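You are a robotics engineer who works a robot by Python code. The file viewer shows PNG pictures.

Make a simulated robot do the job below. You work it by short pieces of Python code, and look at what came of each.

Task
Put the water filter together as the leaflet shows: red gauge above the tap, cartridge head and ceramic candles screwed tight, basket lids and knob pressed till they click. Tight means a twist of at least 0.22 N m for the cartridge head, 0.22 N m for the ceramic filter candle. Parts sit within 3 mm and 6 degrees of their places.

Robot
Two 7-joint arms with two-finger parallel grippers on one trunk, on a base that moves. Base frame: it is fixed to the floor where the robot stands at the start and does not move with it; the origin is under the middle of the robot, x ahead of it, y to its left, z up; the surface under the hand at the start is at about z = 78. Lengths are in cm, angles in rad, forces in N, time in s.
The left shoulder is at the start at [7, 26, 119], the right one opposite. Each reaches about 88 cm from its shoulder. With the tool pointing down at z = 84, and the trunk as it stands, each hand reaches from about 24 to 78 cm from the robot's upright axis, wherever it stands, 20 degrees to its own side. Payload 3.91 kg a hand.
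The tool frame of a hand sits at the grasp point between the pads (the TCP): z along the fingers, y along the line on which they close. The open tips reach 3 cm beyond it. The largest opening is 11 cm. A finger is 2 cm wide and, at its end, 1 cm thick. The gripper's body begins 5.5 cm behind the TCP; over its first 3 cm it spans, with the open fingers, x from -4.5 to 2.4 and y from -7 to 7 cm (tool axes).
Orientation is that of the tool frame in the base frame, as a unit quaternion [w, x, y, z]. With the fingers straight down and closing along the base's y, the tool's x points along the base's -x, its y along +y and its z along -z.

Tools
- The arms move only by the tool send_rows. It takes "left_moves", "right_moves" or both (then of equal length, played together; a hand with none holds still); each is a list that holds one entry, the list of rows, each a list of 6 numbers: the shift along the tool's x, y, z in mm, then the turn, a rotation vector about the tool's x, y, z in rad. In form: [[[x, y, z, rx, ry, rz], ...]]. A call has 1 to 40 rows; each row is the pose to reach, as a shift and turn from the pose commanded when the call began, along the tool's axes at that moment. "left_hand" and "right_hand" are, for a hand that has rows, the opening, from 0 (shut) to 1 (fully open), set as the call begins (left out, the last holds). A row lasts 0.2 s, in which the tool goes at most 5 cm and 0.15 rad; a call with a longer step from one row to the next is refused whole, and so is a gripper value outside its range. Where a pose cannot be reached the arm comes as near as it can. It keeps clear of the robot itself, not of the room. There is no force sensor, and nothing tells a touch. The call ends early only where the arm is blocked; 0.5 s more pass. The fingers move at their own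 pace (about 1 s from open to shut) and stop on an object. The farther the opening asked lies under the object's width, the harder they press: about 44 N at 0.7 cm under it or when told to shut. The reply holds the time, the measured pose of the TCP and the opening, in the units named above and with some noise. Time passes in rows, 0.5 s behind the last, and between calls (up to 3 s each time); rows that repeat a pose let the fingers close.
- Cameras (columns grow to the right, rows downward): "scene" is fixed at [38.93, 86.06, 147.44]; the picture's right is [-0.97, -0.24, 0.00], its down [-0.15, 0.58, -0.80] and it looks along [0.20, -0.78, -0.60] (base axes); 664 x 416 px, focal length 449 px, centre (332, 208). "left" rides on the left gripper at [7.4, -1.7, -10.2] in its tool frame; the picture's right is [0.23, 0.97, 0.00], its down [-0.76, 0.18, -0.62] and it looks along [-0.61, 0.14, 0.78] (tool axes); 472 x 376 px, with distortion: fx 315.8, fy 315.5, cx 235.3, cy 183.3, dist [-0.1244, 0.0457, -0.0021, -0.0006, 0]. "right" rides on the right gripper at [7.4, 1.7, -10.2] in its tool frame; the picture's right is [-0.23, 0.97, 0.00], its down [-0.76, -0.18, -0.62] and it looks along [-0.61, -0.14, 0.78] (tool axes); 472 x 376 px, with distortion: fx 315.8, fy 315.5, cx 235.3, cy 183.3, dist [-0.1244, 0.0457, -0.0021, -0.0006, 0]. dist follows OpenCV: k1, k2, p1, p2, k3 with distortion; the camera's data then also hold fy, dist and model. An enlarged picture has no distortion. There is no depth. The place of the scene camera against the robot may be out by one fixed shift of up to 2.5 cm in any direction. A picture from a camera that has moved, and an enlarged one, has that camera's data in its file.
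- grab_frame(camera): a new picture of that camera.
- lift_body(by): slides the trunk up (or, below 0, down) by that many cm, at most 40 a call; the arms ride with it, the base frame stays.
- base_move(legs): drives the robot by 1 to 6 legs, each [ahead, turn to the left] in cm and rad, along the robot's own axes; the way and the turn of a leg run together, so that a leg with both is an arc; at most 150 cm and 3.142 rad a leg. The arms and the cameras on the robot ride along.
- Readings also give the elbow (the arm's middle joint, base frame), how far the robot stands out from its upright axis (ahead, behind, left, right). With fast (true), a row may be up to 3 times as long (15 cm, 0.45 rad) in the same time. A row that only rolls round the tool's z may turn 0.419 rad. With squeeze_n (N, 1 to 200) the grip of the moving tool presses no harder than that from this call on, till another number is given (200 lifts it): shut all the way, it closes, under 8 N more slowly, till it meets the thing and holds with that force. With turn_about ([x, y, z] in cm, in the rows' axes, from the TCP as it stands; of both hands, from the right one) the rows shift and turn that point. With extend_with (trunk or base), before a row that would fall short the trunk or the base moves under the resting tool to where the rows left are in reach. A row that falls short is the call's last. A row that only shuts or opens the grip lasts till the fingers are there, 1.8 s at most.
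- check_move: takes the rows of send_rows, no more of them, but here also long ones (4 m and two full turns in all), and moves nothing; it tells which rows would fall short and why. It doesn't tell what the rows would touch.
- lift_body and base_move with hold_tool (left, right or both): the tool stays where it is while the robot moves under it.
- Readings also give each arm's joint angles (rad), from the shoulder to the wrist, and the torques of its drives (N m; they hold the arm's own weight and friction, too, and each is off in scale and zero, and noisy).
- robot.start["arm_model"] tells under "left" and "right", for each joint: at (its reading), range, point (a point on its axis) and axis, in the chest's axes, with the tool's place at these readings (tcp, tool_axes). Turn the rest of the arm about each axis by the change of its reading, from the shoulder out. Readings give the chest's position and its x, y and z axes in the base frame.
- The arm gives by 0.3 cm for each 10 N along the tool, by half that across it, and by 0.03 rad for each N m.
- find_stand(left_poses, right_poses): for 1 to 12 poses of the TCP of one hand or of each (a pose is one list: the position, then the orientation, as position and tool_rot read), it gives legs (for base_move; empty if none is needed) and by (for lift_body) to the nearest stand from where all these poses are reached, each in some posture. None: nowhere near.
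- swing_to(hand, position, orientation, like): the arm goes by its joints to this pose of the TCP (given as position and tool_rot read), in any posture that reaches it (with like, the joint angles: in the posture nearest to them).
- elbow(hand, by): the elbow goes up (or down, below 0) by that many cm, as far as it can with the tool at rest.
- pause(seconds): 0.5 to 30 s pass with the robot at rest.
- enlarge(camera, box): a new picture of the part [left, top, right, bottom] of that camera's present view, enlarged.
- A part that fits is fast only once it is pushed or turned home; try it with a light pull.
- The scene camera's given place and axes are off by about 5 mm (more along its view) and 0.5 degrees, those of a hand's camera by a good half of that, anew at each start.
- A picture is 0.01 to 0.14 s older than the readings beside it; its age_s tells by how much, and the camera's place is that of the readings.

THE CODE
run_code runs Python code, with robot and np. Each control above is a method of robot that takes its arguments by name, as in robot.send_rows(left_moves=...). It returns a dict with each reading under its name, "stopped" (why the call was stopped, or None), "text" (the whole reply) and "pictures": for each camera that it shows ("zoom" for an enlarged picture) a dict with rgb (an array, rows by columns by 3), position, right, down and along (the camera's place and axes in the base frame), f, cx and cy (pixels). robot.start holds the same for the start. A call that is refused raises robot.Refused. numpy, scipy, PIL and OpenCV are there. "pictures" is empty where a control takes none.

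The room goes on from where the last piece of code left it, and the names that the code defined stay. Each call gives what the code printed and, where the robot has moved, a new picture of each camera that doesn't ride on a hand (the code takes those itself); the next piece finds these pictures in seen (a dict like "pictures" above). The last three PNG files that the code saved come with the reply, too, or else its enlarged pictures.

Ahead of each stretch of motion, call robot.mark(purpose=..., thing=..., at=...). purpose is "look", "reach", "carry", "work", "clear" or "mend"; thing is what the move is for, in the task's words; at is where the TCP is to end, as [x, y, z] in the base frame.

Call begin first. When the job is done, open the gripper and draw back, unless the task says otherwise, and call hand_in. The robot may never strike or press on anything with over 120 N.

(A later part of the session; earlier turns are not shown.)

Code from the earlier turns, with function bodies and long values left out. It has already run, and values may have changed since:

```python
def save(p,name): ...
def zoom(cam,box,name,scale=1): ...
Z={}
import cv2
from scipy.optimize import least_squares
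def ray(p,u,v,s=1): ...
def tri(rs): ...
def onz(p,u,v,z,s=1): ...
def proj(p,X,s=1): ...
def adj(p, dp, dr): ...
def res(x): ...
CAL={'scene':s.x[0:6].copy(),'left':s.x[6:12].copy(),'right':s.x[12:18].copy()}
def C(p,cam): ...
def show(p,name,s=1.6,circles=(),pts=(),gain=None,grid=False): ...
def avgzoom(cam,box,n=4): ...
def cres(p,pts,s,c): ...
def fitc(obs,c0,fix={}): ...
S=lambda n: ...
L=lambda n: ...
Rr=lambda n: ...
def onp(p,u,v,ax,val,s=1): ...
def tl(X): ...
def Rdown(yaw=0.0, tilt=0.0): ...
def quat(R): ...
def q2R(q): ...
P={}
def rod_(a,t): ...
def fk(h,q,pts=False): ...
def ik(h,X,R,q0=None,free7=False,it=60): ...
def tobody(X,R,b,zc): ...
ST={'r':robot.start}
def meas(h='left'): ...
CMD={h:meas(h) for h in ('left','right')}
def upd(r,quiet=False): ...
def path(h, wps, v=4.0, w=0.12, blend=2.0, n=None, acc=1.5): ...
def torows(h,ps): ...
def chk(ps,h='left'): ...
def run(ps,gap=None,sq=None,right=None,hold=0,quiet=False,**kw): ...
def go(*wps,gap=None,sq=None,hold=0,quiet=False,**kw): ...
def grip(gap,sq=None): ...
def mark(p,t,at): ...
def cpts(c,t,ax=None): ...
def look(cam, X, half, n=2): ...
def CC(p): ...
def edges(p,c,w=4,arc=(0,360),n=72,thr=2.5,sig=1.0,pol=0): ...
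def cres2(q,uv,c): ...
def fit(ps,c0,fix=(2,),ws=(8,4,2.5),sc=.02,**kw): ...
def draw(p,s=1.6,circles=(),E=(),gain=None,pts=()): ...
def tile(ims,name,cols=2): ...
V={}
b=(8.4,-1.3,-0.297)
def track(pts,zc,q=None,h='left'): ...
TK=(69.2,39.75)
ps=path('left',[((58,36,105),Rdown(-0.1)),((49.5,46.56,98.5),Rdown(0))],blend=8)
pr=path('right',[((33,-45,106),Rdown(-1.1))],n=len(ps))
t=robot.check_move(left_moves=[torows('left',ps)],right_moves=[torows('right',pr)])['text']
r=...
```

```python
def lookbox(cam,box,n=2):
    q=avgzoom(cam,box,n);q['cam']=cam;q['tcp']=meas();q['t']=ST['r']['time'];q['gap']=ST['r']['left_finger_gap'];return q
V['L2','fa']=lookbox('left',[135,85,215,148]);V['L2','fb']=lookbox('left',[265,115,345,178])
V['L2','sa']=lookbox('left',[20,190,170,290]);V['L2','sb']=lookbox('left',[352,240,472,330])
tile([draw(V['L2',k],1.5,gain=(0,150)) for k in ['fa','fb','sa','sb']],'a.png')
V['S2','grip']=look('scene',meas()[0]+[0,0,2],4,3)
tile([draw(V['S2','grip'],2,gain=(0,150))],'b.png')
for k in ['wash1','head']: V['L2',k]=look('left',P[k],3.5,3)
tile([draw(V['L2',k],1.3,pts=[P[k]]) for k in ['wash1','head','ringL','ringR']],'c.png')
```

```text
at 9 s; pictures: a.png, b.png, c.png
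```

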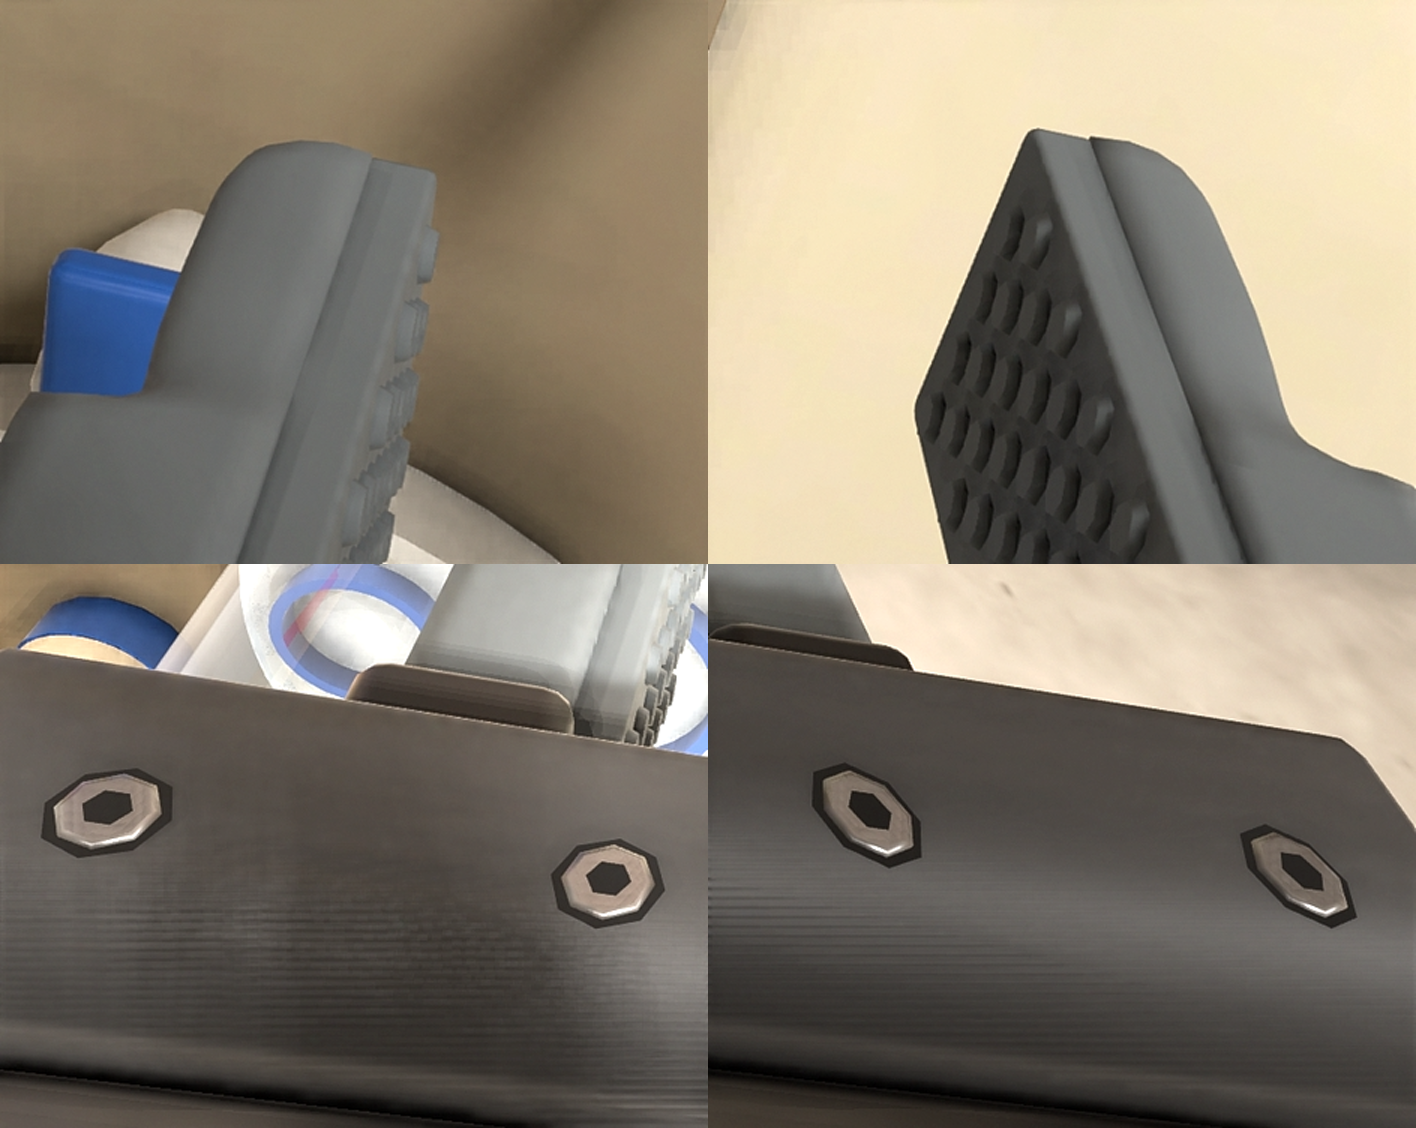

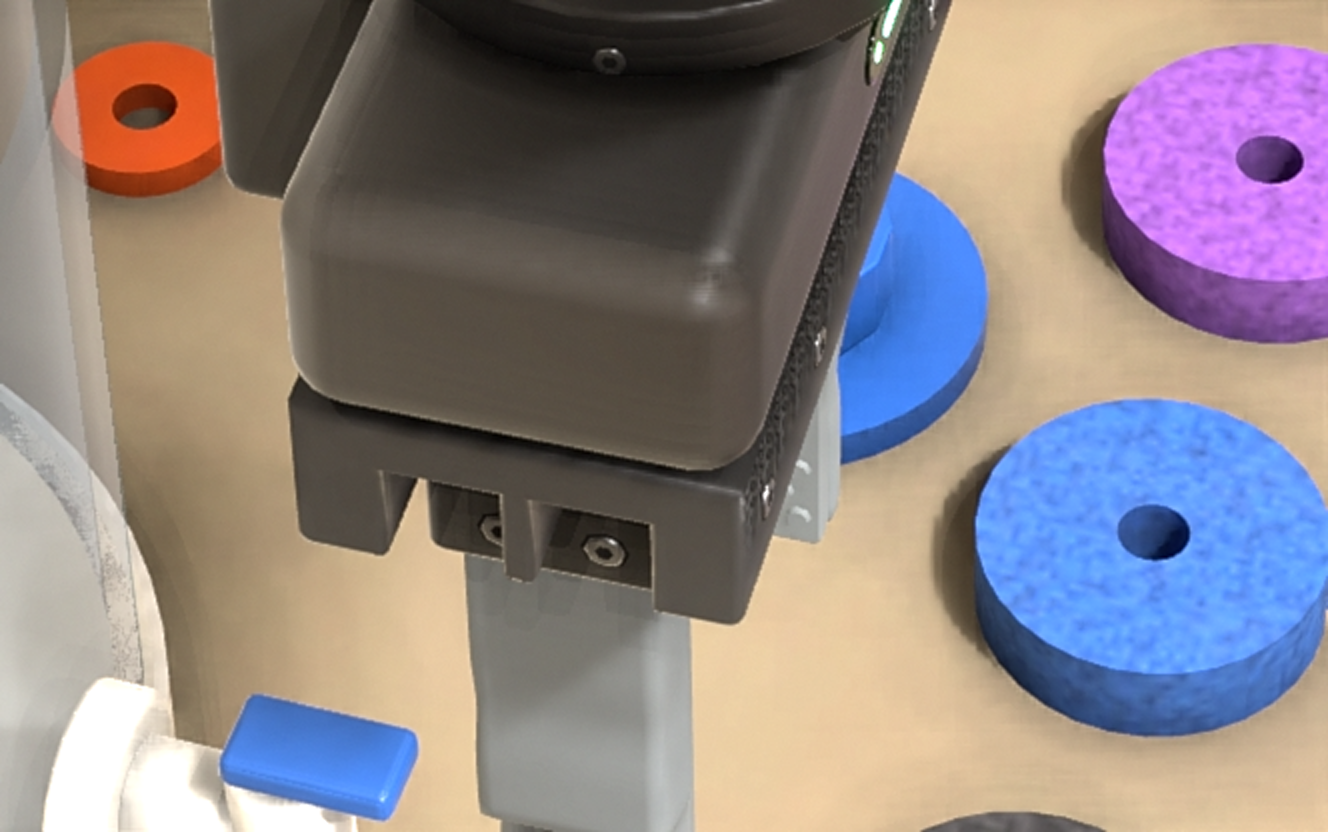

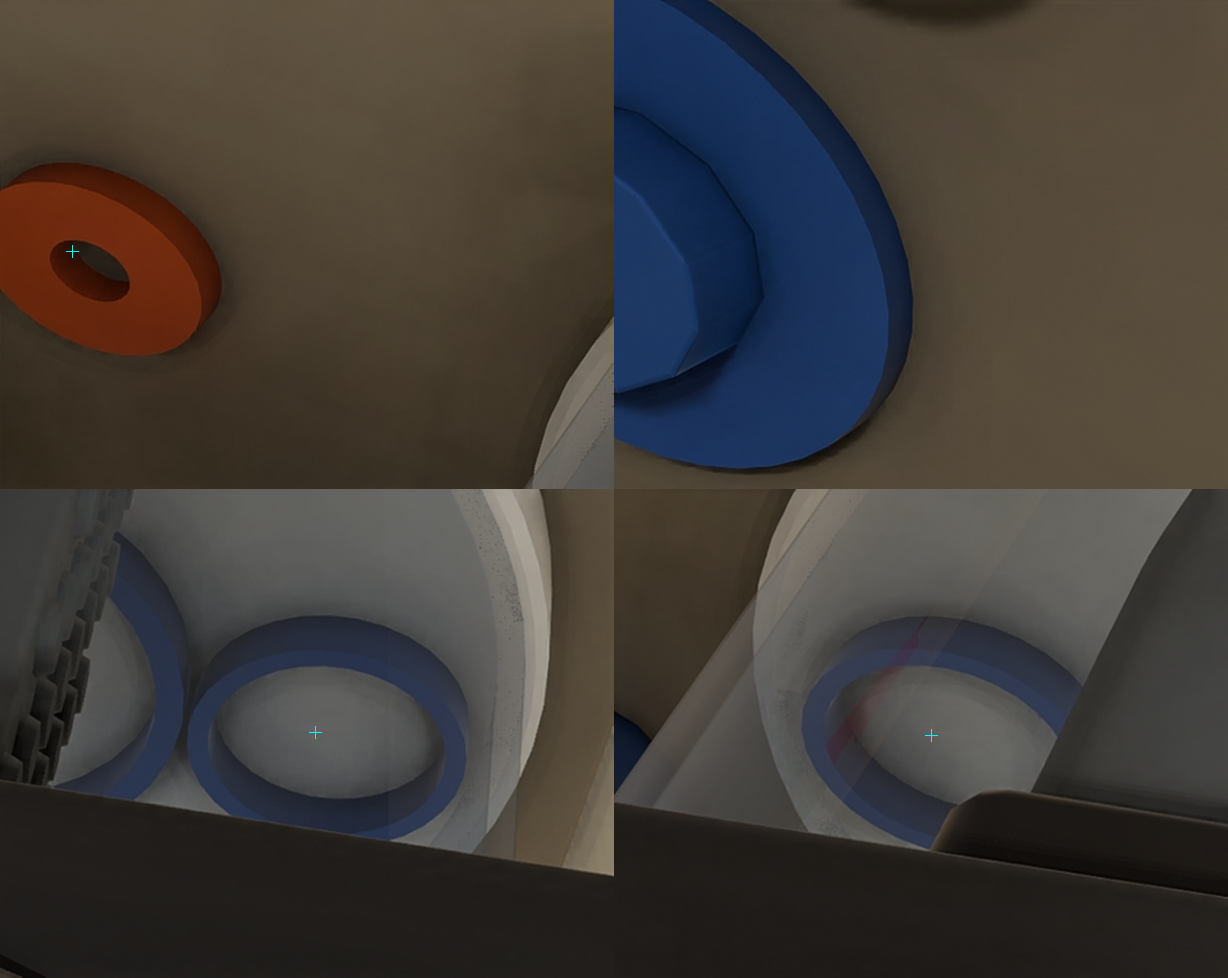

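```python
VAR={};PRI={}
def var(n,v,sig=None,mu=None):
    if n not in VAR: VAR[n]=np.atleast_1d(np.array(v,float))
    if sig is not None: PRI[n]=(np.atleast_1d(np.array(v if mu is None else mu,float)),np.array(sig,float))
for c in CAL: var('cal_'+c,CAL[c],[1.5]*3+[.008]*3 if c=='scene' else [.3]*3+[.005]*3,np.zeros(6))
var('odo',[0,0,0],[.3,.3,.004])
OBS=[]
def camof(p,v):
    cam=p['cam'];q=adj(p,v['cal_'+cam][:3],v['cal_'+cam][3:])
    if cam!='scene':
        n=v.get('n_%s_%s'%(cam,p['t']))
        q=movecam(q,p['t'],n,v)
    return q
def wfix(t,n,v,c):
    R=np.eye(3) if n is None else cv2.Rodrigues(n[3:])[0];T_=np.zeros(3) if n is None else n[:3]+c-R@c
    if t==0:
        o=v['odo'];Rz=rod_([0,0,1],o[2]);R=Rz@R;T_=Rz@T_+[o[0],o[1],0]
    return R,T_
def movecam(q,t,n,v):
    R,T_=wfix(t,n,v,q['tcp'][0] if q['cam']=='left' else q['position']);q=dict(q)
    q['position']=R@q['position']+T_
    for k in('right','down','along'):q[k]=R@q[k]
    return q
def CC(p): return camof(p,VAR)
def pvar(p):
    cam='left' if p['cam']=='scene' else p['cam']
    var('n_%s_%s'%(cam,p['t']),np.zeros(6),[.03]*3+[.001]*3)
def facing(p,c,side,half=80):
    d=CC(p)['position'][:2]-np.array(c[:2]);a=np.degrees(np.arctan2(d[1],d[0]))+(180 if side=='far' else 0)
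    return (0,360) if side=='all' else (a-half,a+half)
def circ(sp,v=None):
    v=VAR if v is None else v
    return np.r_[v[sp[0]],v[sp[1]],v[sp[2]]]
def addc(p,specs,ws=(14,6,3),sig=.012,init=None,**kw):
    # specs: list of ((xy,z,r) names, side); they share a centre. returns the edges
    if p['cam']!='scene':pvar(p)
    c0=[circ(s[0]) for s in specs];d=np.zeros(2) if init is None else np.array(init)-c0[0][:2];q=CC(p)
    for w in ws:
        cs=[c+[d[0],d[1],0,0] for c in c0]
        E=[edges(p,c,w,arc=facing(p,c,*s[1:]),**kw) for c,s in zip(cs,specs)]
        f=lambda x:np.concatenate([cres2(q,e,c+[x[0],x[1],0,0]) for e,c in zip(E,c0)])
        s_=least_squares(f,d,loss='soft_l1',f_scale=.02);s_=least_squares(f,s_.x,loss='cauchy',f_scale=.03);d=s_.x
    for e,s in zip(E,specs):
        if len(e)>5:OBS.append(('c',p,s[0],e,sig))
    return draw(p,1.0 if p['cam']=='scene' else 1.1,E=E)
def addp(p,fn,uv,s,sig,tool=False):
    if p['cam']!='scene' or tool:pvar(p)
    OBS.append(('t' if tool else 'p',p,fn,(np.array(uv)+.5)/s-.5,sig))
def ores(o,v,q):
    k,p,sp,uv,sig=o
    if k=='c':
        r=cres2(q,uv,circ(sp,v));r=.03*np.sign(r)*np.sqrt(np.log1p((r/.03)**2));return r/sig*np.sqrt(4/len(r))
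    X=np.array(sp(v),float)
    if k=='t':
        X=p['tcp'][0]+p['tcp'][1]@X;R,T_=wfix(p['t'],v['n_left_%s'%p['t']],v,p['tcp'][0]);X=R@X+T_
    return (proj(q,X)-uv)/q['f']*np.linalg.norm(X-q['position'])/sig
class Spy(dict):
    def __getitem__(s,k): s.used.add(k);return dict.__getitem__(s,k)
    def get(s,k,d=None):
        if k in s: return s[k]
        return d
def solve(it=5,verbose=True):
    keys=list(VAR);off=dict(zip(keys,np.r_[0,np.cumsum([len(VAR[k]) for k in keys])]));n=sum(len(VAR[k]) for k in keys)
    for i in range(it):
        H=np.eye(n)*1e-3;g=np.zeros(n);cost=0;rep=[]
        for o in OBS:
            v=Spy(VAR);v.used=set();r0=ores(o,v,camof(o[1],v));idx=[];J=[];q0=camof(o[1],VAR)
            for k in v.used:
                for j in range(len(VAR[k])):
                    v2=dict(VAR);v2[k]=VAR[k].copy();v2[k][j]+=1e-5
                    q=camof(o[1],v2) if k[:2] in('ca','n_','od') else q0
                    J.append((ores(o,v2,q)-r0)/1e-5);idx.append(off[k]+j)
            J=np.array(J).T;H[np.ix_(idx,idx)]+=J.T@J;g[idx]+=J.T@r0;cost+=r0@r0;rep.append(r0@r0)
        for k,(mu,sg) in PRI.items():
            ii=np.arange(off[k],off[k]+len(mu));H[ii,ii]+=1/sg**2;g[ii]+=(VAR[k]-mu)/sg**2;cost+=(((VAR[k]-mu)/sg)**2).sum()
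        dx=-np.linalg.solve(H,g)
        for k in keys:VAR[k]=VAR[k]+dx[off[k]:off[k]+len(VAR[k])]
    sd=np.sqrt(np.diag(np.linalg.inv(H)));SD.update({k:sd[off[k]:off[k]+len(VAR[k])] for k in keys})
    for c in CAL:CAL[c]=VAR['cal_'+c].copy()
    print('cost',round(cost,1),'obs',len(OBS),'worst',[(i,OBS[i][1]['cam'],OBS[i][1]['t'],OBS[i][2] if OBS[i][0]=='c' else OBS[i][0],round(rep[i],1)) for i in np.argsort(rep)[::-1][:5]])
SD={}
def pv(*ks):
    for k in ks or VAR: print(k,np.round(VAR[k],4 if k[:2] in('ca','n_','od') else 3).tolist(),'+-',np.round(SD.get(k,0),3).tolist())
DISCS=['purple','red','green','black','yellow','blue']
for k in DISCS+['rodbase','head','wash1','wash2','ring','ringL','ringR','tl1','tl2','bask1','bask2']: var(k,P[k][:2])
for k,v in dict(z_disc=80.58,r_disc=2.79,r_hole=.57,z_plate=80.33,r_plate=3.2,z_rod=90.9,r_rodtop=.41,z_head=81.45,r_hhole=.52,z_wash=79.65,r_wash=1.6,r_whole=.54,z_ring=81.8,r_rin=3.3,r_rout=3.7,r_sin=1.87,r_sout=2.17,z_tl=80.1,r_tl=2.05,z_bask=82.45,r_bask=1.82).items(): var(k,v,.5 if k[0]=='z' else .1)
SP={}
for k in DISCS: SP[k]=[((k,'z_disc','r_hole'),'all'),((k,'z_disc','r_disc'),'far')]
for k in('wash1','wash2'): SP[k]=[((k,'z_wash','r_whole'),'all'),((k,'z_wash','r_wash'),'far')]
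SP['ring']=[(('ring','z_ring','r_rin'),'near',70),(('ring','z_ring','r_rout'),'far',70)]
for k in('ringL','ringR'): SP[k]=[((k,'z_ring','r_sin'),'near',70),((k,'z_ring','r_sout'),'far',70)]
SP['rodbase']=[(('rodbase','z_plate','r_plate'),'far',95)]
SP['rodtop']=[(('rodbase','z_rod','r_rodtop'),'far',60)]
SP['head']=[(('head','z_head','r_hhole'),'all')]
for k in('tl1','tl2'): SP[k]=[((k,'z_tl','r_tl'),'far',90)]
for k in('bask1','bask2'): SP[k]=[((k,'z_bask','r_bask'),'far',90)]
# first the clicked points
T0=(np.array(robot.start['left_position']),q2R(robot.start['left_tool_rot']))
for k,p in Z.items(): p['cam']={'S':'scene','L':'left','R':'right'}[k[0]];p['t']=0.0;p['tcp']=T0
var('scr',[2.3,4.5,2.5,-6.3],.5);var('fin',[1.0,0,3.0],[.04,.05,.05]);var('fl',[3.0,-10.5],1.)
scr=[lambda v:(v['scr'][0],-v['scr'][1],v['scr'][3]),lambda v:(v['scr'][0],-v['scr'][2],v['scr'][3]),lambda v:(v['scr'][0],v['scr'][2],v['scr'][3]),lambda v:(v['scr'][0],v['scr'][1],v['scr'][3])]
fls=lambda v:(0,v['fl'][0],v['fl'][1])
for p,f,uv in [('sa',0,(107,242)),('sa',1,(608,315)),('sb',2,(161,246)),('sb',3,(593,308))]: addp(V['L2',p],scr[f],uv,1.5,.01,True)
for f,uv in [(3,(683,465)),(2,(729,376)),(1,(830,178)),(0,(870,102))]: addp(Z['Sh2'],scr[f],uv,1.8,.03,True)
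for f,uv in [(3,(767,497)),(2,(821,345))]: addp(V['S2','grip'],scr[f],uv,2,.03,True)
addp(Z['Sh2'],fls,(547,80),1.8,.02,True);addp(V['S2','grip'],fls,(610,61),2,.02,True)
fin=lambda sx,sy,g:(lambda v:(sx*v['fin'][0],sy*(g/2+v['fin'][1]),v['fin'][2]))
addp(V['L2','fa'],fin(1,-1,5.52),(438,173),1.5,.02,True);addp(V['L2','fb'],fin(1,1,5.52),(324,126),1.5,.02,True);addp(V['L2','fb'],fin(-1,1,5.52),(205,410),1.5,.02,True)
addp(Z['L1'],fin(1,1,10.98),(765,424),2,.03,True);addp(Z['L1'],fin(-1,1,10.98),(697,553),2,.03,True)
addp(Z['L3'],fin(1,-1,10.98),(502,345),2,.03,True);addp(Z['L3'],fin(-1,-1,10.98),(502,471),2,.03,True)
addp(Z['Sf'],fin(-1,-1,10.98),(493,173),1.6,.04,True);addp(Z['Sf'],fin(1,-1,10.98),(600,186),1.6,.04,True)
pt=lambda xy,z:(lambda v:np.r_[v[xy],v[z]])
addp(V['L2','rodtop'],pt('rodbase','z_rod'),(939-614,281),1.3,.015);addp(Z['L2'],pt('rodbase','z_rod'),(776,265),2,.02);addp(V['S0','rodtop'],pt('rodbase','z_rod'),(1100-730,688-458),1.1,.02)
ims=[]
for k in DISCS+['rodbase','head','wash1','wash2','ring','ringL','ringR','bask2']: ims.append(addc(V['S0',k],SP[k],ws=(6,3))[60:360,150:520])
ims.append(addc(V['S1','tl2'],SP['tl2'],ws=(6,3))[60:360,150:520]);ims.append(addc(V['S0','tl1'],SP['tl1'],ws=(6,3))[60:360,150:520])
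tile(ims,'a.png',4);ims=[]
for k in ['rodbase','head','wash1','ring','ringL','ringR']: ims.append(addc(V['L0',k],SP[k],ws=(8,4,3)))
tile(ims,'b.png',3);ims=[]
for k in ['yellow','green','red','tl1','tl2','bask2']: ims.append(addc(V['R0',k],SP[k],ws=(8,4,3)))
tile(ims,'c.png',3)
solve();pv('cal_left','cal_scene','cal_right','odo','scr','fin','fl','rodbase','z_rod','z_plate')
```

```text
cost 2188.7 obs 70 worst [(np.int64(58), 'left', 0.0, ('ringL', 'z_ring', 'r_sout'), np.float64(199.7)), (np.int64(45), 'scene', 0.0, ('ringL', 'z_ring', 'r_sout'), np.float64(198.4)), (np.int64(44), 'scene', 0.0, ('ringL', 'z_ring', 'r_sin'), np.float64(173.4)), (np.int64(57), 'left', 0.0, ('ringL', 'z_ring', 'r_sin'), np.float64(173.4)), (np.int64(60), 'left', 0.0, ('ringR', 'z_ring', 'r_sout'), np.float64(166.9))]
cal_left [-0.392, -0.1169, 0.2264, -0.006, 0.0089, 0.0004] +- [0.017, 0.037, 0.07, 0.001, 0.001, 0.001]
cal_scene [0.6345, 1.5074, 1.8765, -0.0044, 0.002, -0.0021] +- [0.114, 0.091, 0.23, 0.001, 0.002, 0.002]
cal_right [0.0698, 0.3601, 0.2539, 0.0038, -0.0023, -0.0017] +- [0.243, 0.102, 0.153, 0.002, 0.002, 0.002]
odo [-0.029, 0.3865, -0.0025] +- [0.123, 0.139, 0.002]
scr [2.192, 4.495, 2.465, -6.283] +- [0.022, 0.027, 0.016, 0.061]
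fin [0.931, 0.006, 3.0] +- [0.01, 0.018, 0.047]
fl [2.491, -9.906] +- [0.082, 0.087]
rodbase [49.553, 46.599] +- [0.04, 0.035]
z_rod [90.865] +- [0.079]
z_plate [80.441] +- [0.113]
at 9 s; pictures: a.png, b.png, c.png
```

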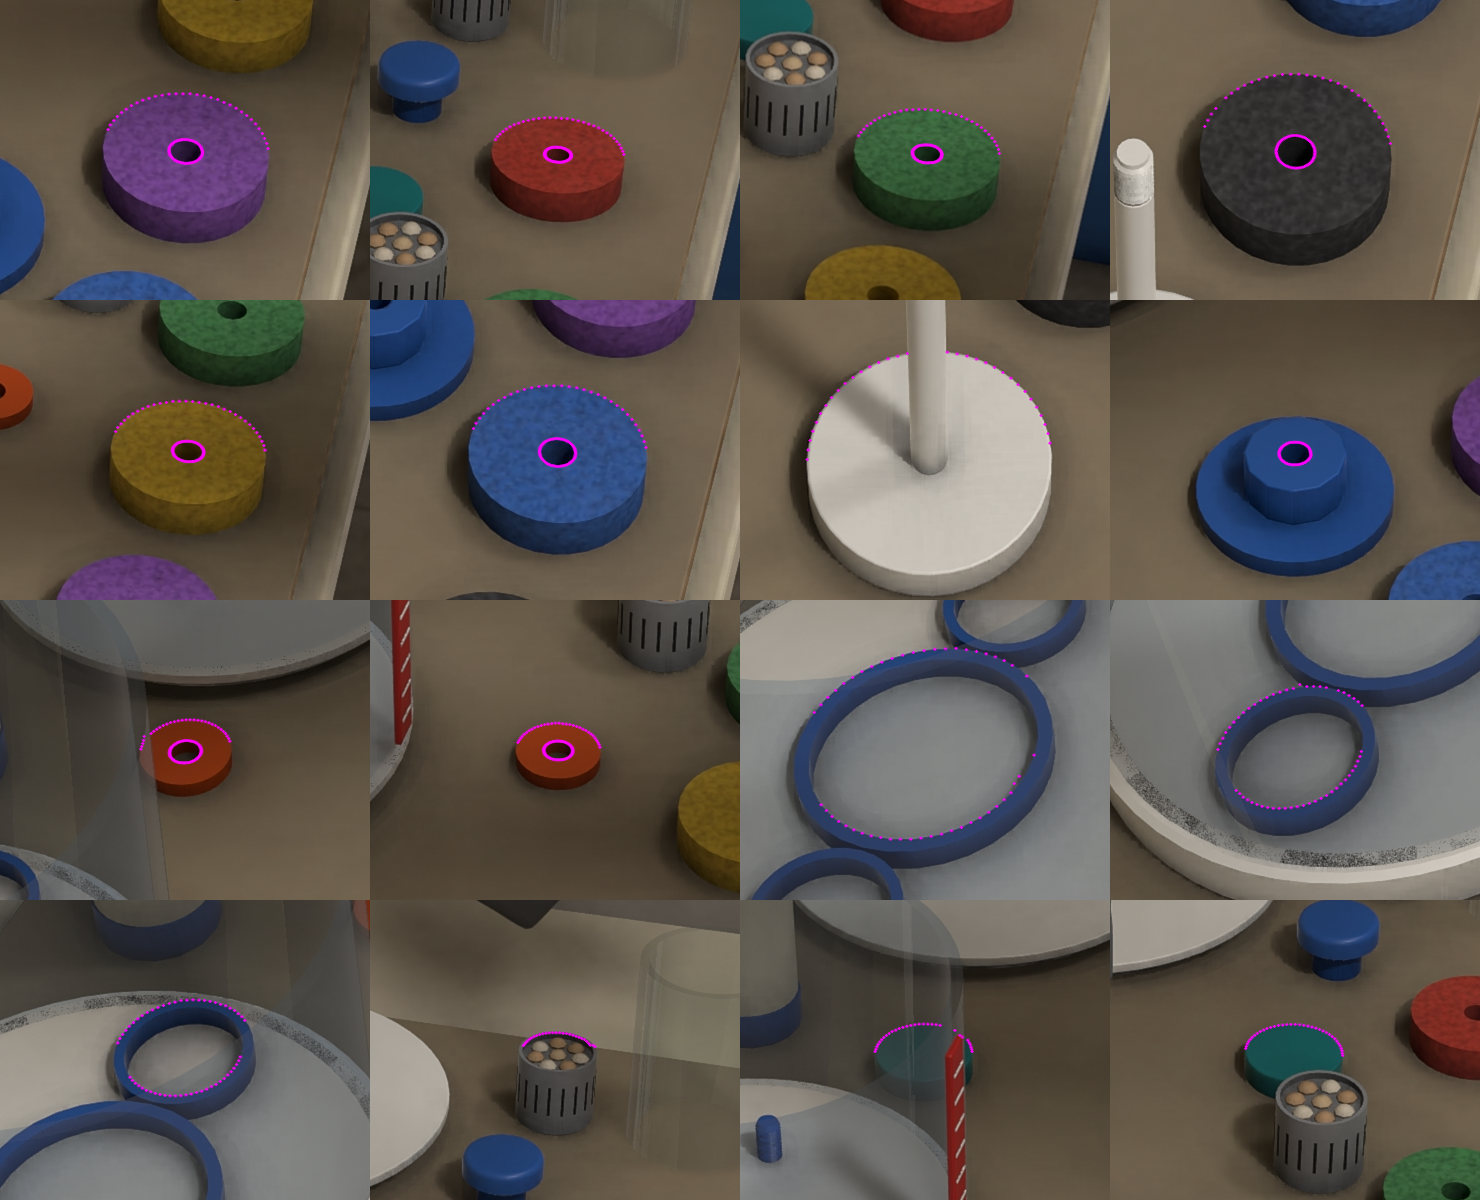

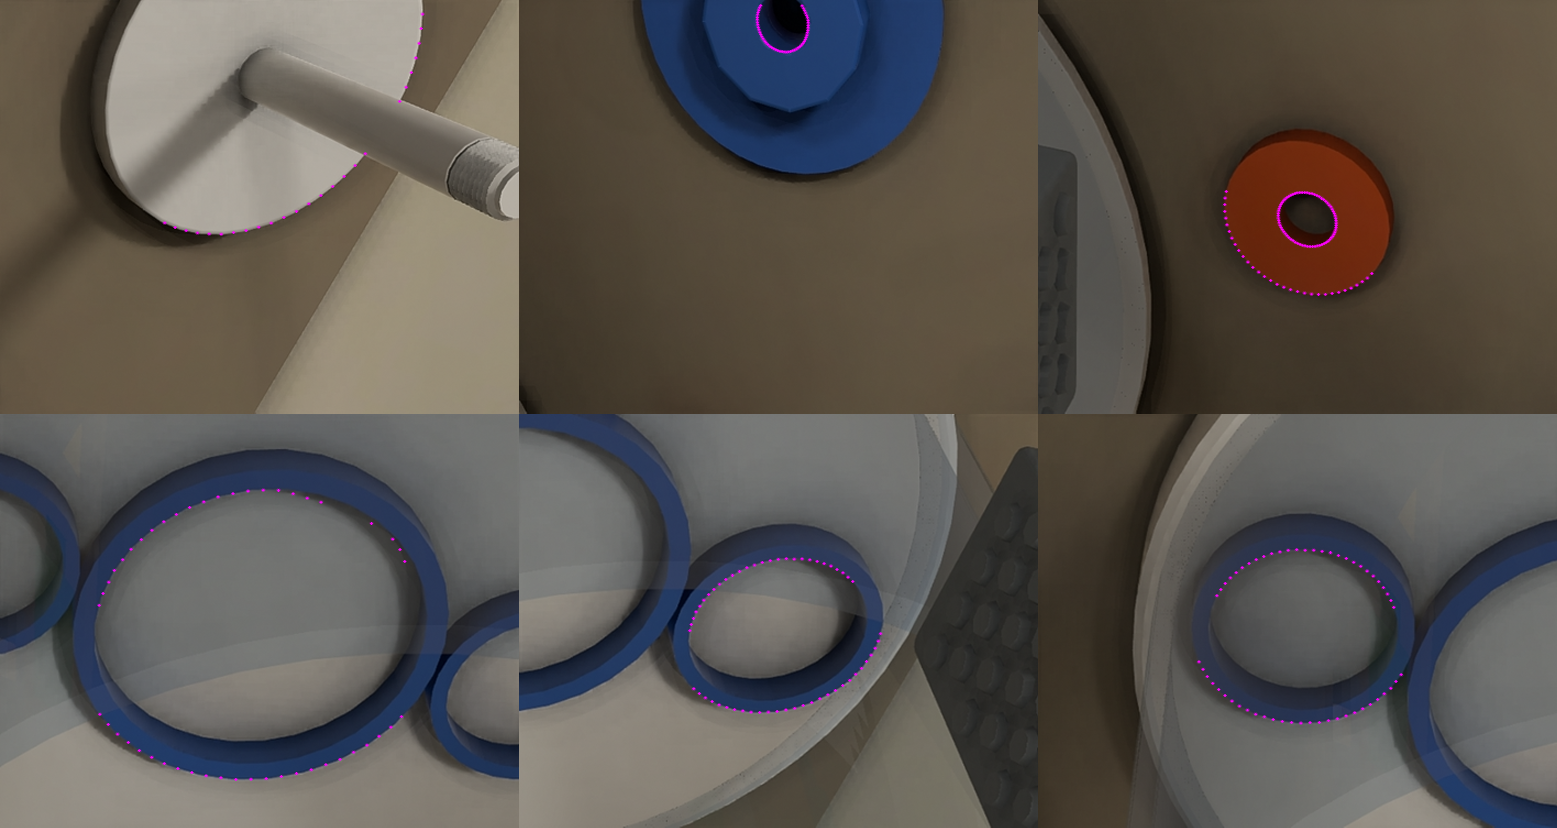

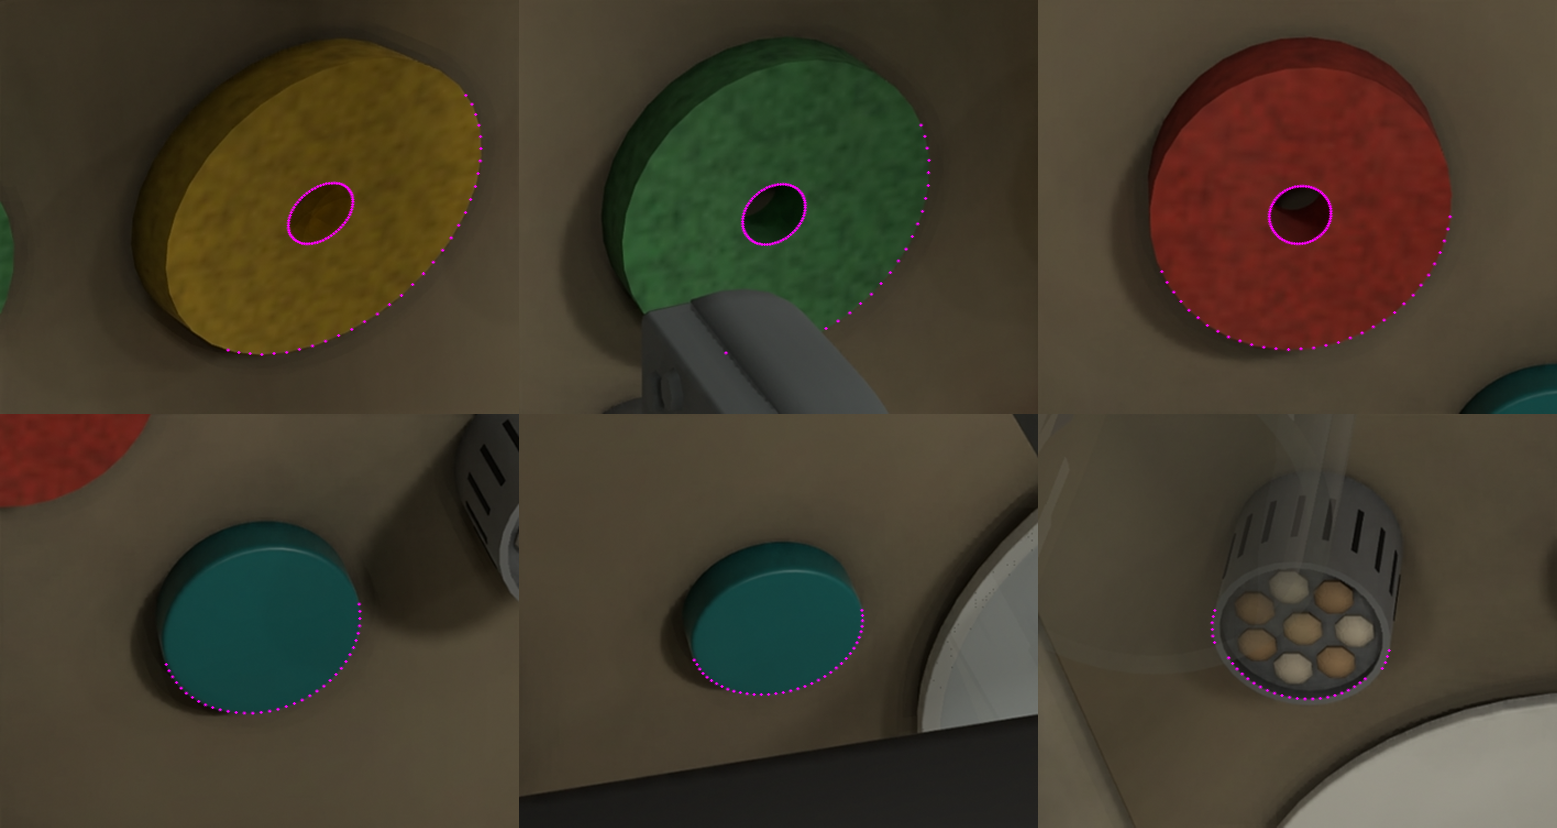

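```python
def ores(o,v,q):
    k,p,sp,uv,sig=o
    if k=='c': r=cres2(q,uv,circ(sp,v));return r/sig*np.sqrt(4/len(r))
    X=np.array(sp(v),float)
    if k=='t':
        X=p['tcp'][0]+p['tcp'][1]@X;R,T_=wfix(p['t'],v['n_left_%s'%p['t']],v,p['tcp'][0]);X=R@X+T_
    return (proj(q,X)-uv)/q['f']*np.linalg.norm(X-q['position'])/sig
def solve(it=4,verbose=True):
    keys=list(VAR);off=dict(zip(keys,np.r_[0,np.cumsum([len(VAR[k]) for k in keys])]));n=sum(len(VAR[k]) for k in keys)
    for i in range(it):
        H=np.eye(n)*1e-3;g=np.zeros(n);cost=0;rep=[]
        for o in OBS:
            v=Spy(VAR);v.used=set();r0=ores(o,v,camof(o[1],v));idx=[];J=[];q0=camof(o[1],VAR)
            for k in v.used:
                for j in range(len(VAR[k])):
                    v2=dict(VAR);v2[k]=VAR[k].copy();v2[k][j]+=1e-5
                    q=camof(o[1],v2) if k[:2] in('ca','n_','od') and k[:4]!='cand' else q0
                    J.append((ores(o,v2,q)-r0)/1e-5);idx.append(off[k]+j)
            J=np.array(J).T
            if o[0]=='c':
                s=max(.025/o[4]*np.sqrt(4/len(r0)),1.5*np.median(abs(r0)));w=1/np.sqrt(1+(r0/s)**2);J=J*w[:,None];r0=r0*w
            if i>1:
                w=1/np.sqrt(1+(r0@r0)/30);J=J*w;rr=r0@r0;r0=r0*w
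            else: rr=r0@r0
            H[np.ix_(idx,idx)]+=J.T@J;g[idx]+=J.T@r0;cost+=r0@r0;rep.append(rr)
        for k,(mu,sg) in PRI.items():
            ii=np.arange(off[k],off[k]+len(mu));H[ii,ii]+=1/sg**2;g[ii]+=(VAR[k]-mu)/sg**2;cost+=(((VAR[k]-mu)/sg)**2).sum()
        dx=-np.linalg.solve(H,g)
        for k in keys:VAR[k]=VAR[k]+dx[off[k]:off[k]+len(VAR[k])]
    sd=np.sqrt(np.diag(np.linalg.inv(H)));SD.update({k:sd[off[k]:off[k]+len(VAR[k])] for k in keys})
    for c in CAL:CAL[c]=VAR['cal_'+c].copy()
    print('cost',round(cost,1),'obs',len(OBS),'worst',[(int(i),OBS[i][1]['cam'],OBS[i][1]['t'],OBS[i][2] if OBS[i][0]=='c' else OBS[i][0],round(float(rep[i]),1)) for i in np.argsort(rep)[::-1][:4]])
OBS.pop()
solve(6)
ims=[]
for k in ['rodbase','rodtop','wash1','ringL']: ims.append(addc(V['L2',k],SP[k],ws=(10,5,3)))
for k in ['ringR']: ims.append(addc(V['L1',k],SP[k],ws=(14,6,3)))
for k in ['red','tl1','tl2']: ims.append(addc(V['R1',k],SP[k],ws=(14,6,3)))
tile(ims,'a.png',3)
solve();pv()
```

```text
cost 251.9 obs 69 worst [(15, 'left', 0.0, 't', 83.6), (16, 'left', 0.0, 't', 46.3), (17, 'left', 0.0, 't', 45.4), (18, 'left', 0.0, 't', 38.7)]
cost 303.0 obs 80 worst [(15, 'left', 0.0, 't', 72.0), (17, 'left', 0.0, 't', 61.6), (18, 'left', 0.0, 't', 54.9), (16, 'left', 0.0, 't', 41.3)]
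cal_scene [0.7466, 1.2039, 1.3361, -0.0074, 0.0008, -0.0004] +- [0.079, 0.073, 0.113, 0.001, 0.001, 0.001]
cal_left [-0.3434, -0.1302, 0.101, -0.0077, 0.0035, 0.002] +- [0.013, 0.035, 0.053, 0.001, 0.001, 0.001]
cal_right [0.2229, -0.091, 0.1123, -0.0015, -0.0036, 0.0017] +- [0.18, 0.089, 0.115, 0.001, 0.002, 0.001]
odo [0.053, 0.064, -0.0005] +- [0.049, 0.064, 0.001]
purple [46.526, 21.197] +- [0.042, 0.127]
red [46.83, -7.809] +- [0.061, 0.177]
green [45.907, 4.291] +- [0.051, 0.155]
black [47.144, 38.132] +- [0.04, 0.102]
yellow [46.211, 12.736] +- [0.046, 0.141]
blue [46.835, 29.668] +- [0.04, 0.114]
rodbase [49.602, 46.554] +- [0.037, 0.032]
head [53.839, 25.322] +- [0.04, 0.038]
wash1 [65.784, 23.745] +- [0.048, 0.044]
wash2 [54.116, 10.082] +- [0.048, 0.06]
ring [69.505, 39.778] +- [0.048, 0.036]
ringL [69.721, 45.86] +- [0.049, 0.038]
ringR [69.267, 33.699] +- [0.048, 0.037]
tl1 [53.882, -3.749] +- [0.058, 0.173]
tl2 [64.577, -0.416] +- [0.066, 0.173]
bask1 [51.593, 2.006] +- [31.623, 31.623]
bask2 [52.566, -19.818] +- [0.135, 0.835]
z_disc [80.458] +- [0.14]
r_disc [2.777] +- [0.006]
r_hole [0.564] +- [0.002]
z_plate [80.048] +- [0.076]
r_plate [3.295] +- [0.012]
z_rod [90.665] +- [0.067]
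r_rodtop [0.421] +- [0.012]
z_head [81.202] +- [0.072]
r_hhole [0.525] +- [0.005]
z_wash [79.465] +- [0.076]
r_wash [1.588] +- [0.005]
r_whole [0.554] +- [0.003]
z_ring [81.644] +- [0.071]
r_rin [3.35] +- [0.01]
r_rout [3.776] +- [0.012]
r_sin [1.856] +- [0.008]
r_sout [2.192] +- [0.008]
z_tl [79.989] +- [0.142]
r_tl [2.022] +- [0.007]
z_bask [82.336] +- [0.496]
r_bask [1.625] +- [0.026]
scr [2.225, 4.531, 2.485, -6.344] +- [0.023, 0.017, 0.011, 0.057]
fin [0.938, 0.02, 2.976] +- [0.013, 0.017, 0.047]
fl [2.55, -10.037] +- [0.083, 0.076]
n_left_8.8 [-0.0363, -0.0183, -0.0001, -0.001, 0.0004, -0.001] +- [0.028, 0.029, 0.024, 0.001, 0.001, 0.001]
n_left_0.0 [0.0118, 0.031, 0.0109, 0.0009, -0.0016, -0.0003] +- [0.029, 0.028, 0.025, 0.001, 0.001, 0.001]
n_right_0.0 [-0.0113, -0.0303, 0.0155, -0.0006, -0.0005, -0.0001] +- [0.029, 0.028, 0.028, 0.001, 0.001, 0.001]
n_left_3.3 [0.0152, -0.0098, -0.0034, -0.0004, -0.0006, -0.0003] +- [0.028, 0.028, 0.029, 0.001, 0.001, 0.001]
n_right_3.3 [0.0208, 0.0276, -0.0169, 0.0006, 0.0003, -0.0] +- [0.029, 0.029, 0.028, 0.001, 0.001, 0.001]
at 9 s; pictures: a.png
```

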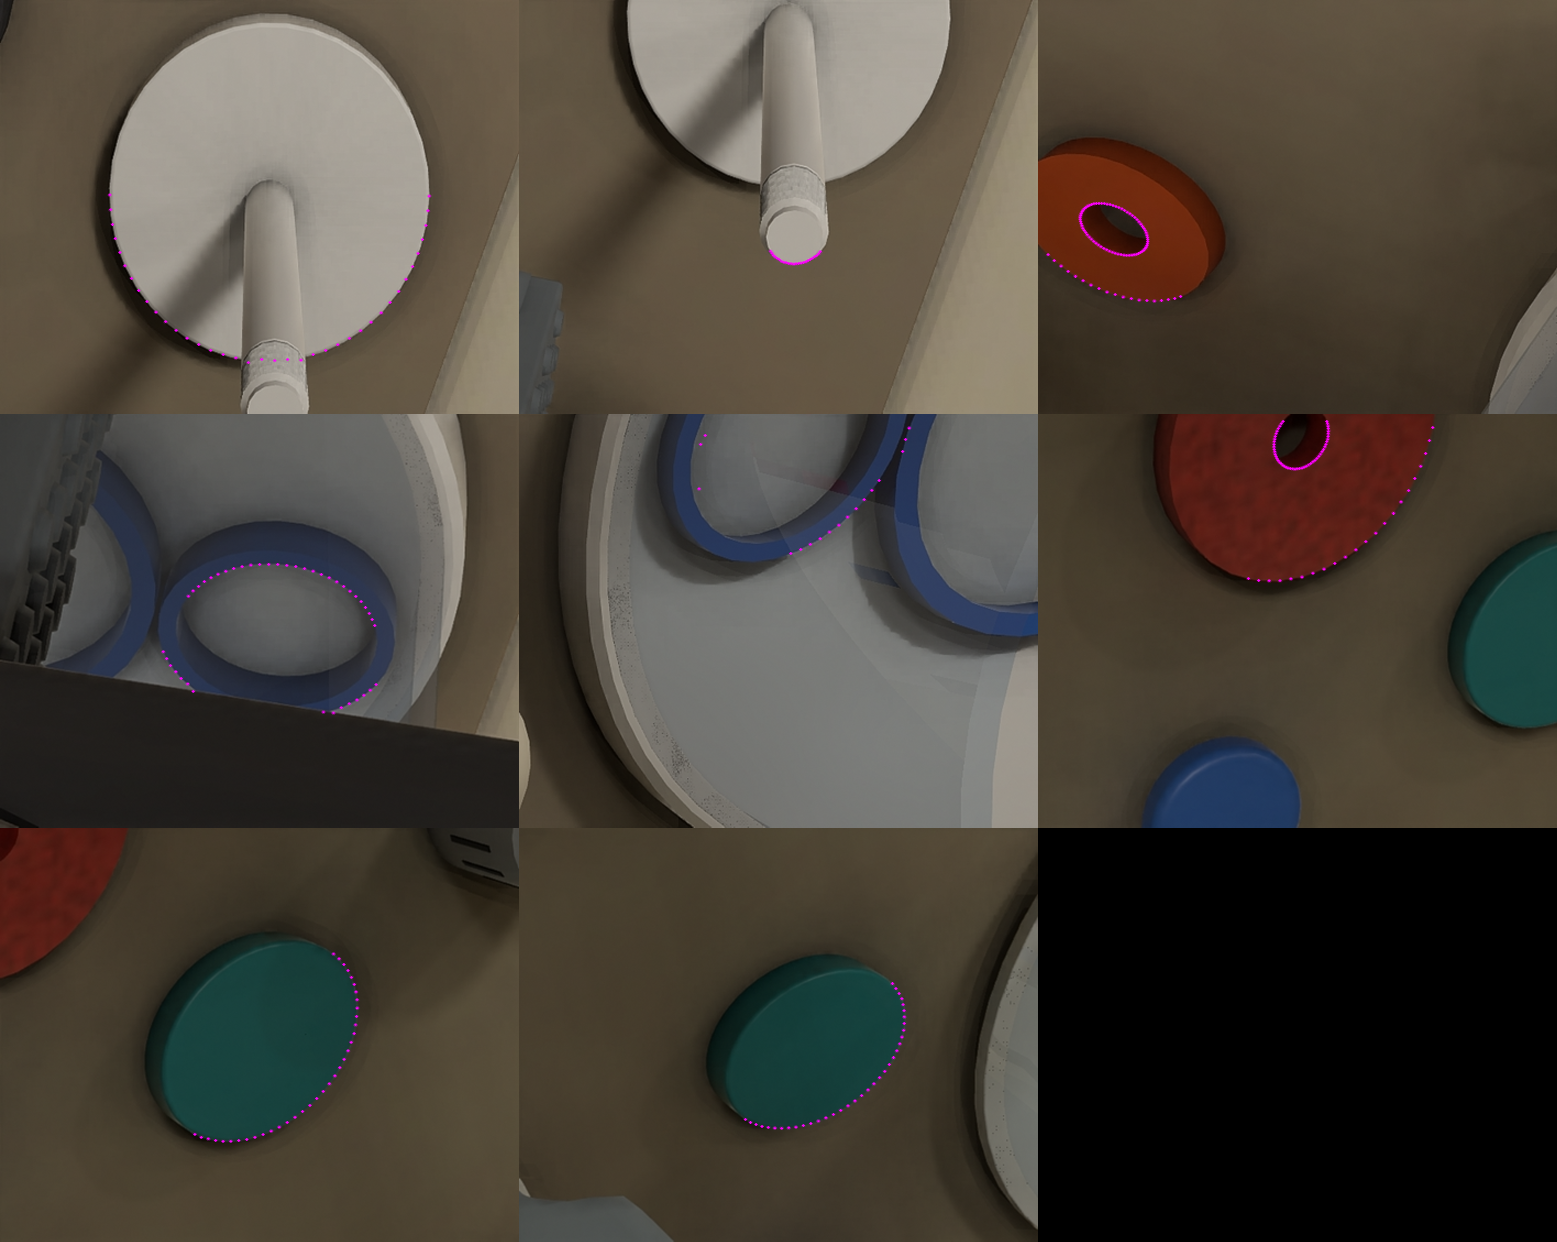

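```python
for p in [Z['L1'],V['L1','up'],V['L2','fa']]:
    X,R=p['tcp'];print(R.T@(p['position']-X),R.T@p['right'],R.T@p['along'])
for i,o in enumerate(OBS[:24]): print(i,o[0],o[1]['cam'],o[1]['t'],ores(o,VAR,camof(o[1],VAR))*o[4])
def intool(p,u,v,ax,val,s):
    q=CC(p);X,R=p['tcp'];o,d=ray(q,u,v,s);o=R.T@(o-X);d=R.T@d;return o+d*(val-o[ax])/d[ax]
for p,u,v,s in [(V['L2','fa'],438,173,1.5),(V['L2','fb'],324,126,1.5),(V['L2','fb'],205,410,1.5),(Z['L1'],765,424,2),(Z['L1'],697,553,2),(Z['L3'],502,345,2),(Z['L3'],502,471,2)]: print(intool(p,u,v,2,3,s))
```

```text
[  7.45  -1.77 -10.15] [0.227 0.974 0.001] [-0.607  0.14   0.782]
[  7.394  -1.811 -10.275] [ 0.226  0.974 -0.   ] [-0.607  0.141  0.782]
[  7.236  -1.604 -10.324] [0.227 0.974 0.   ] [-0.605  0.141  0.783]
0 t left 8.8 [-0.009  0.01 ]
1 t left 8.8 [-0.002  0.   ]
2 t left 8.8 [-0.003 -0.001]
3 t left 8.8 [-0.005 -0.006]
4 t scene 0.0 [-0.011 -0.023]
5 t scene 0.0 [-0.018 -0.016]
6 t scene 0.0 [-0.013 -0.006]
7 t scene 0.0 [-0.034  0.011]
8 t scene 8.8 [0.108 0.033]
9 t scene 8.8 [0.079 0.052]
10 t scene 0.0 [-0.074  0.074]
11 t scene 8.8 [-0.012 -0.07 ]
12 t left 8.8 [-0.005 -0.091]
13 t left 8.8 [-0.014 -0.078]
14 t left 8.8 [ 0.01  -0.109]
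15 t left 0.0 [0.141 0.222]
16 t left 0.0 [0.149 0.133]
17 t left 0.0 [0.137 0.209]
18 t left 0.0 [0.125 0.201]
19 t scene 0.0 [ 0.056 -0.039]
20 t scene 0.0 [-0.019 -0.003]
21 p left 8.8 [-0.004 -0.035]
22 p left 0.0 [0.023 0.082]
23 p scene 0.0 [0.018 0.008]
[ 0.874 -2.786  3.   ]
[0.885 2.811 3.   ]
[-1.043  2.799  3.   ]
[1.018 5.363 3.   ]
[-0.942  5.396  3.   ]
[ 1.016 -5.571  3.   ]
[-0.851 -5.566  3.   ]
at 9 s; pictures: none, as the robot has not moved
```

```python
for k in V:
    if k[0]=='L2': print(k,V[k]['position'],V[k]['along'],V[k]['age_s'])
r=robot.grab_frame(camera='left');print({k:v for k,v in r.items() if k not in('pictures',)})
r=robot.check_move(left_moves=[[[0,0,1,0,0,0]]]);print({k:v for k,v in r.items() if k not in('pictures',)})
print(ST['r']['text'])
print(robot.start['pictures'].keys(), ST['r']['pictures'].keys())
```

```text
('L2', 'rodbase') [ 42.31  44.97 108.84] [ 0.607  0.14  -0.782] 0.022
('L2', 'rodtop') [ 42.31  44.97 108.84] [ 0.607  0.14  -0.782] 0.022
('L2', 'ring') [ 42.31  44.97 108.84] [ 0.607  0.14  -0.782] 0.022
('L2', 'ringL') [ 42.31  44.97 108.84] [ 0.607  0.14  -0.782] 0.022
('L2', 'ringR') [ 42.31  44.97 108.84] [ 0.607  0.14  -0.782] 0.022
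('L2', 'black') [ 42.31  44.97 108.84] [ 0.607  0.14  -0.782] 0.022
('L2', 'blue') [ 42.31  44.97 108.84] [ 0.607  0.14  -0.782] 0.022
('L2', 'fa') [ 42.31  44.97 108.84] [ 0.607  0.14  -0.782] 0.022
('L2', 'fb') [ 42.31  44.97 108.84] [ 0.607  0.14  -0.782] 0.022
('L2', 'sa') [ 42.31  44.97 108.84] [ 0.607  0.14  -0.782] 0.022
('L2', 'sb') [ 42.31  44.97 108.84] [ 0.607  0.14  -0.782] 0.022
('L2', 'wash1') [ 42.31  44.97 108.84] [ 0.607  0.14  -0.782] 0.022
('L2', 'head') [ 42.31  44.97 108.84] [ 0.607  0.14  -0.782] 0.022
{'stopped': None, 'text': 'taken', 'taken': ''}
{'stopped': None, 'text': 'every row is in reach', 'every row is in reach': ''}
time: 8.8
left_position: [49.57, 46.56, 98.53]
left_tool_rot: [0.001, 0.001, 1.0, 0.0]
left_finger_gap: 5.52
left_joint angles: [1.717, 1.686, -2.22, 1.988, -1.108, -0.213, 2.122]
left_joint torques: [2.71, -2.16, 5.39, 1.67, 0.25, -0.08, 0.01]
left_elbow: [32.07, 58.47, 136.15]
right_position: [33.19, -45.07, 106.0]
right_tool_rot: [-0.001, 0.521, 0.853, -0.003]
right_finger_gap: 11.0
right_joint angles: [1.766, 0.958, -2.117, 2.332, -1.213, -0.176, -2.601]
right_joint torques: [14.74, -1.49, 3.07, 0.88, 0.27, -0.09, 0.48]
right_elbow: [21.71, -63.27, 141.07]
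left joints allow a turn about the tool's z of: [5.061, -0.873]
right joints allow a turn about the tool's z of: [5.585, -0.349]
trunk travel left (down, up): [-89.0, 5.0]
robot x, y, heading: [8.31, -1.36, -0.297]
stands out: [43.5, 28.4, 70.5, 63.0]
chest position: [8.19, -1.38, 138.12]
chest axes: [[0.9561, -0.2931, -0.0002], [0.2931, 0.9561, -0.0001], [0.0002, 0.0001, 1.0]]
dict_keys(['scene', 'right', 'left']) dict_keys([])
at 9 s; pictures: scene
```

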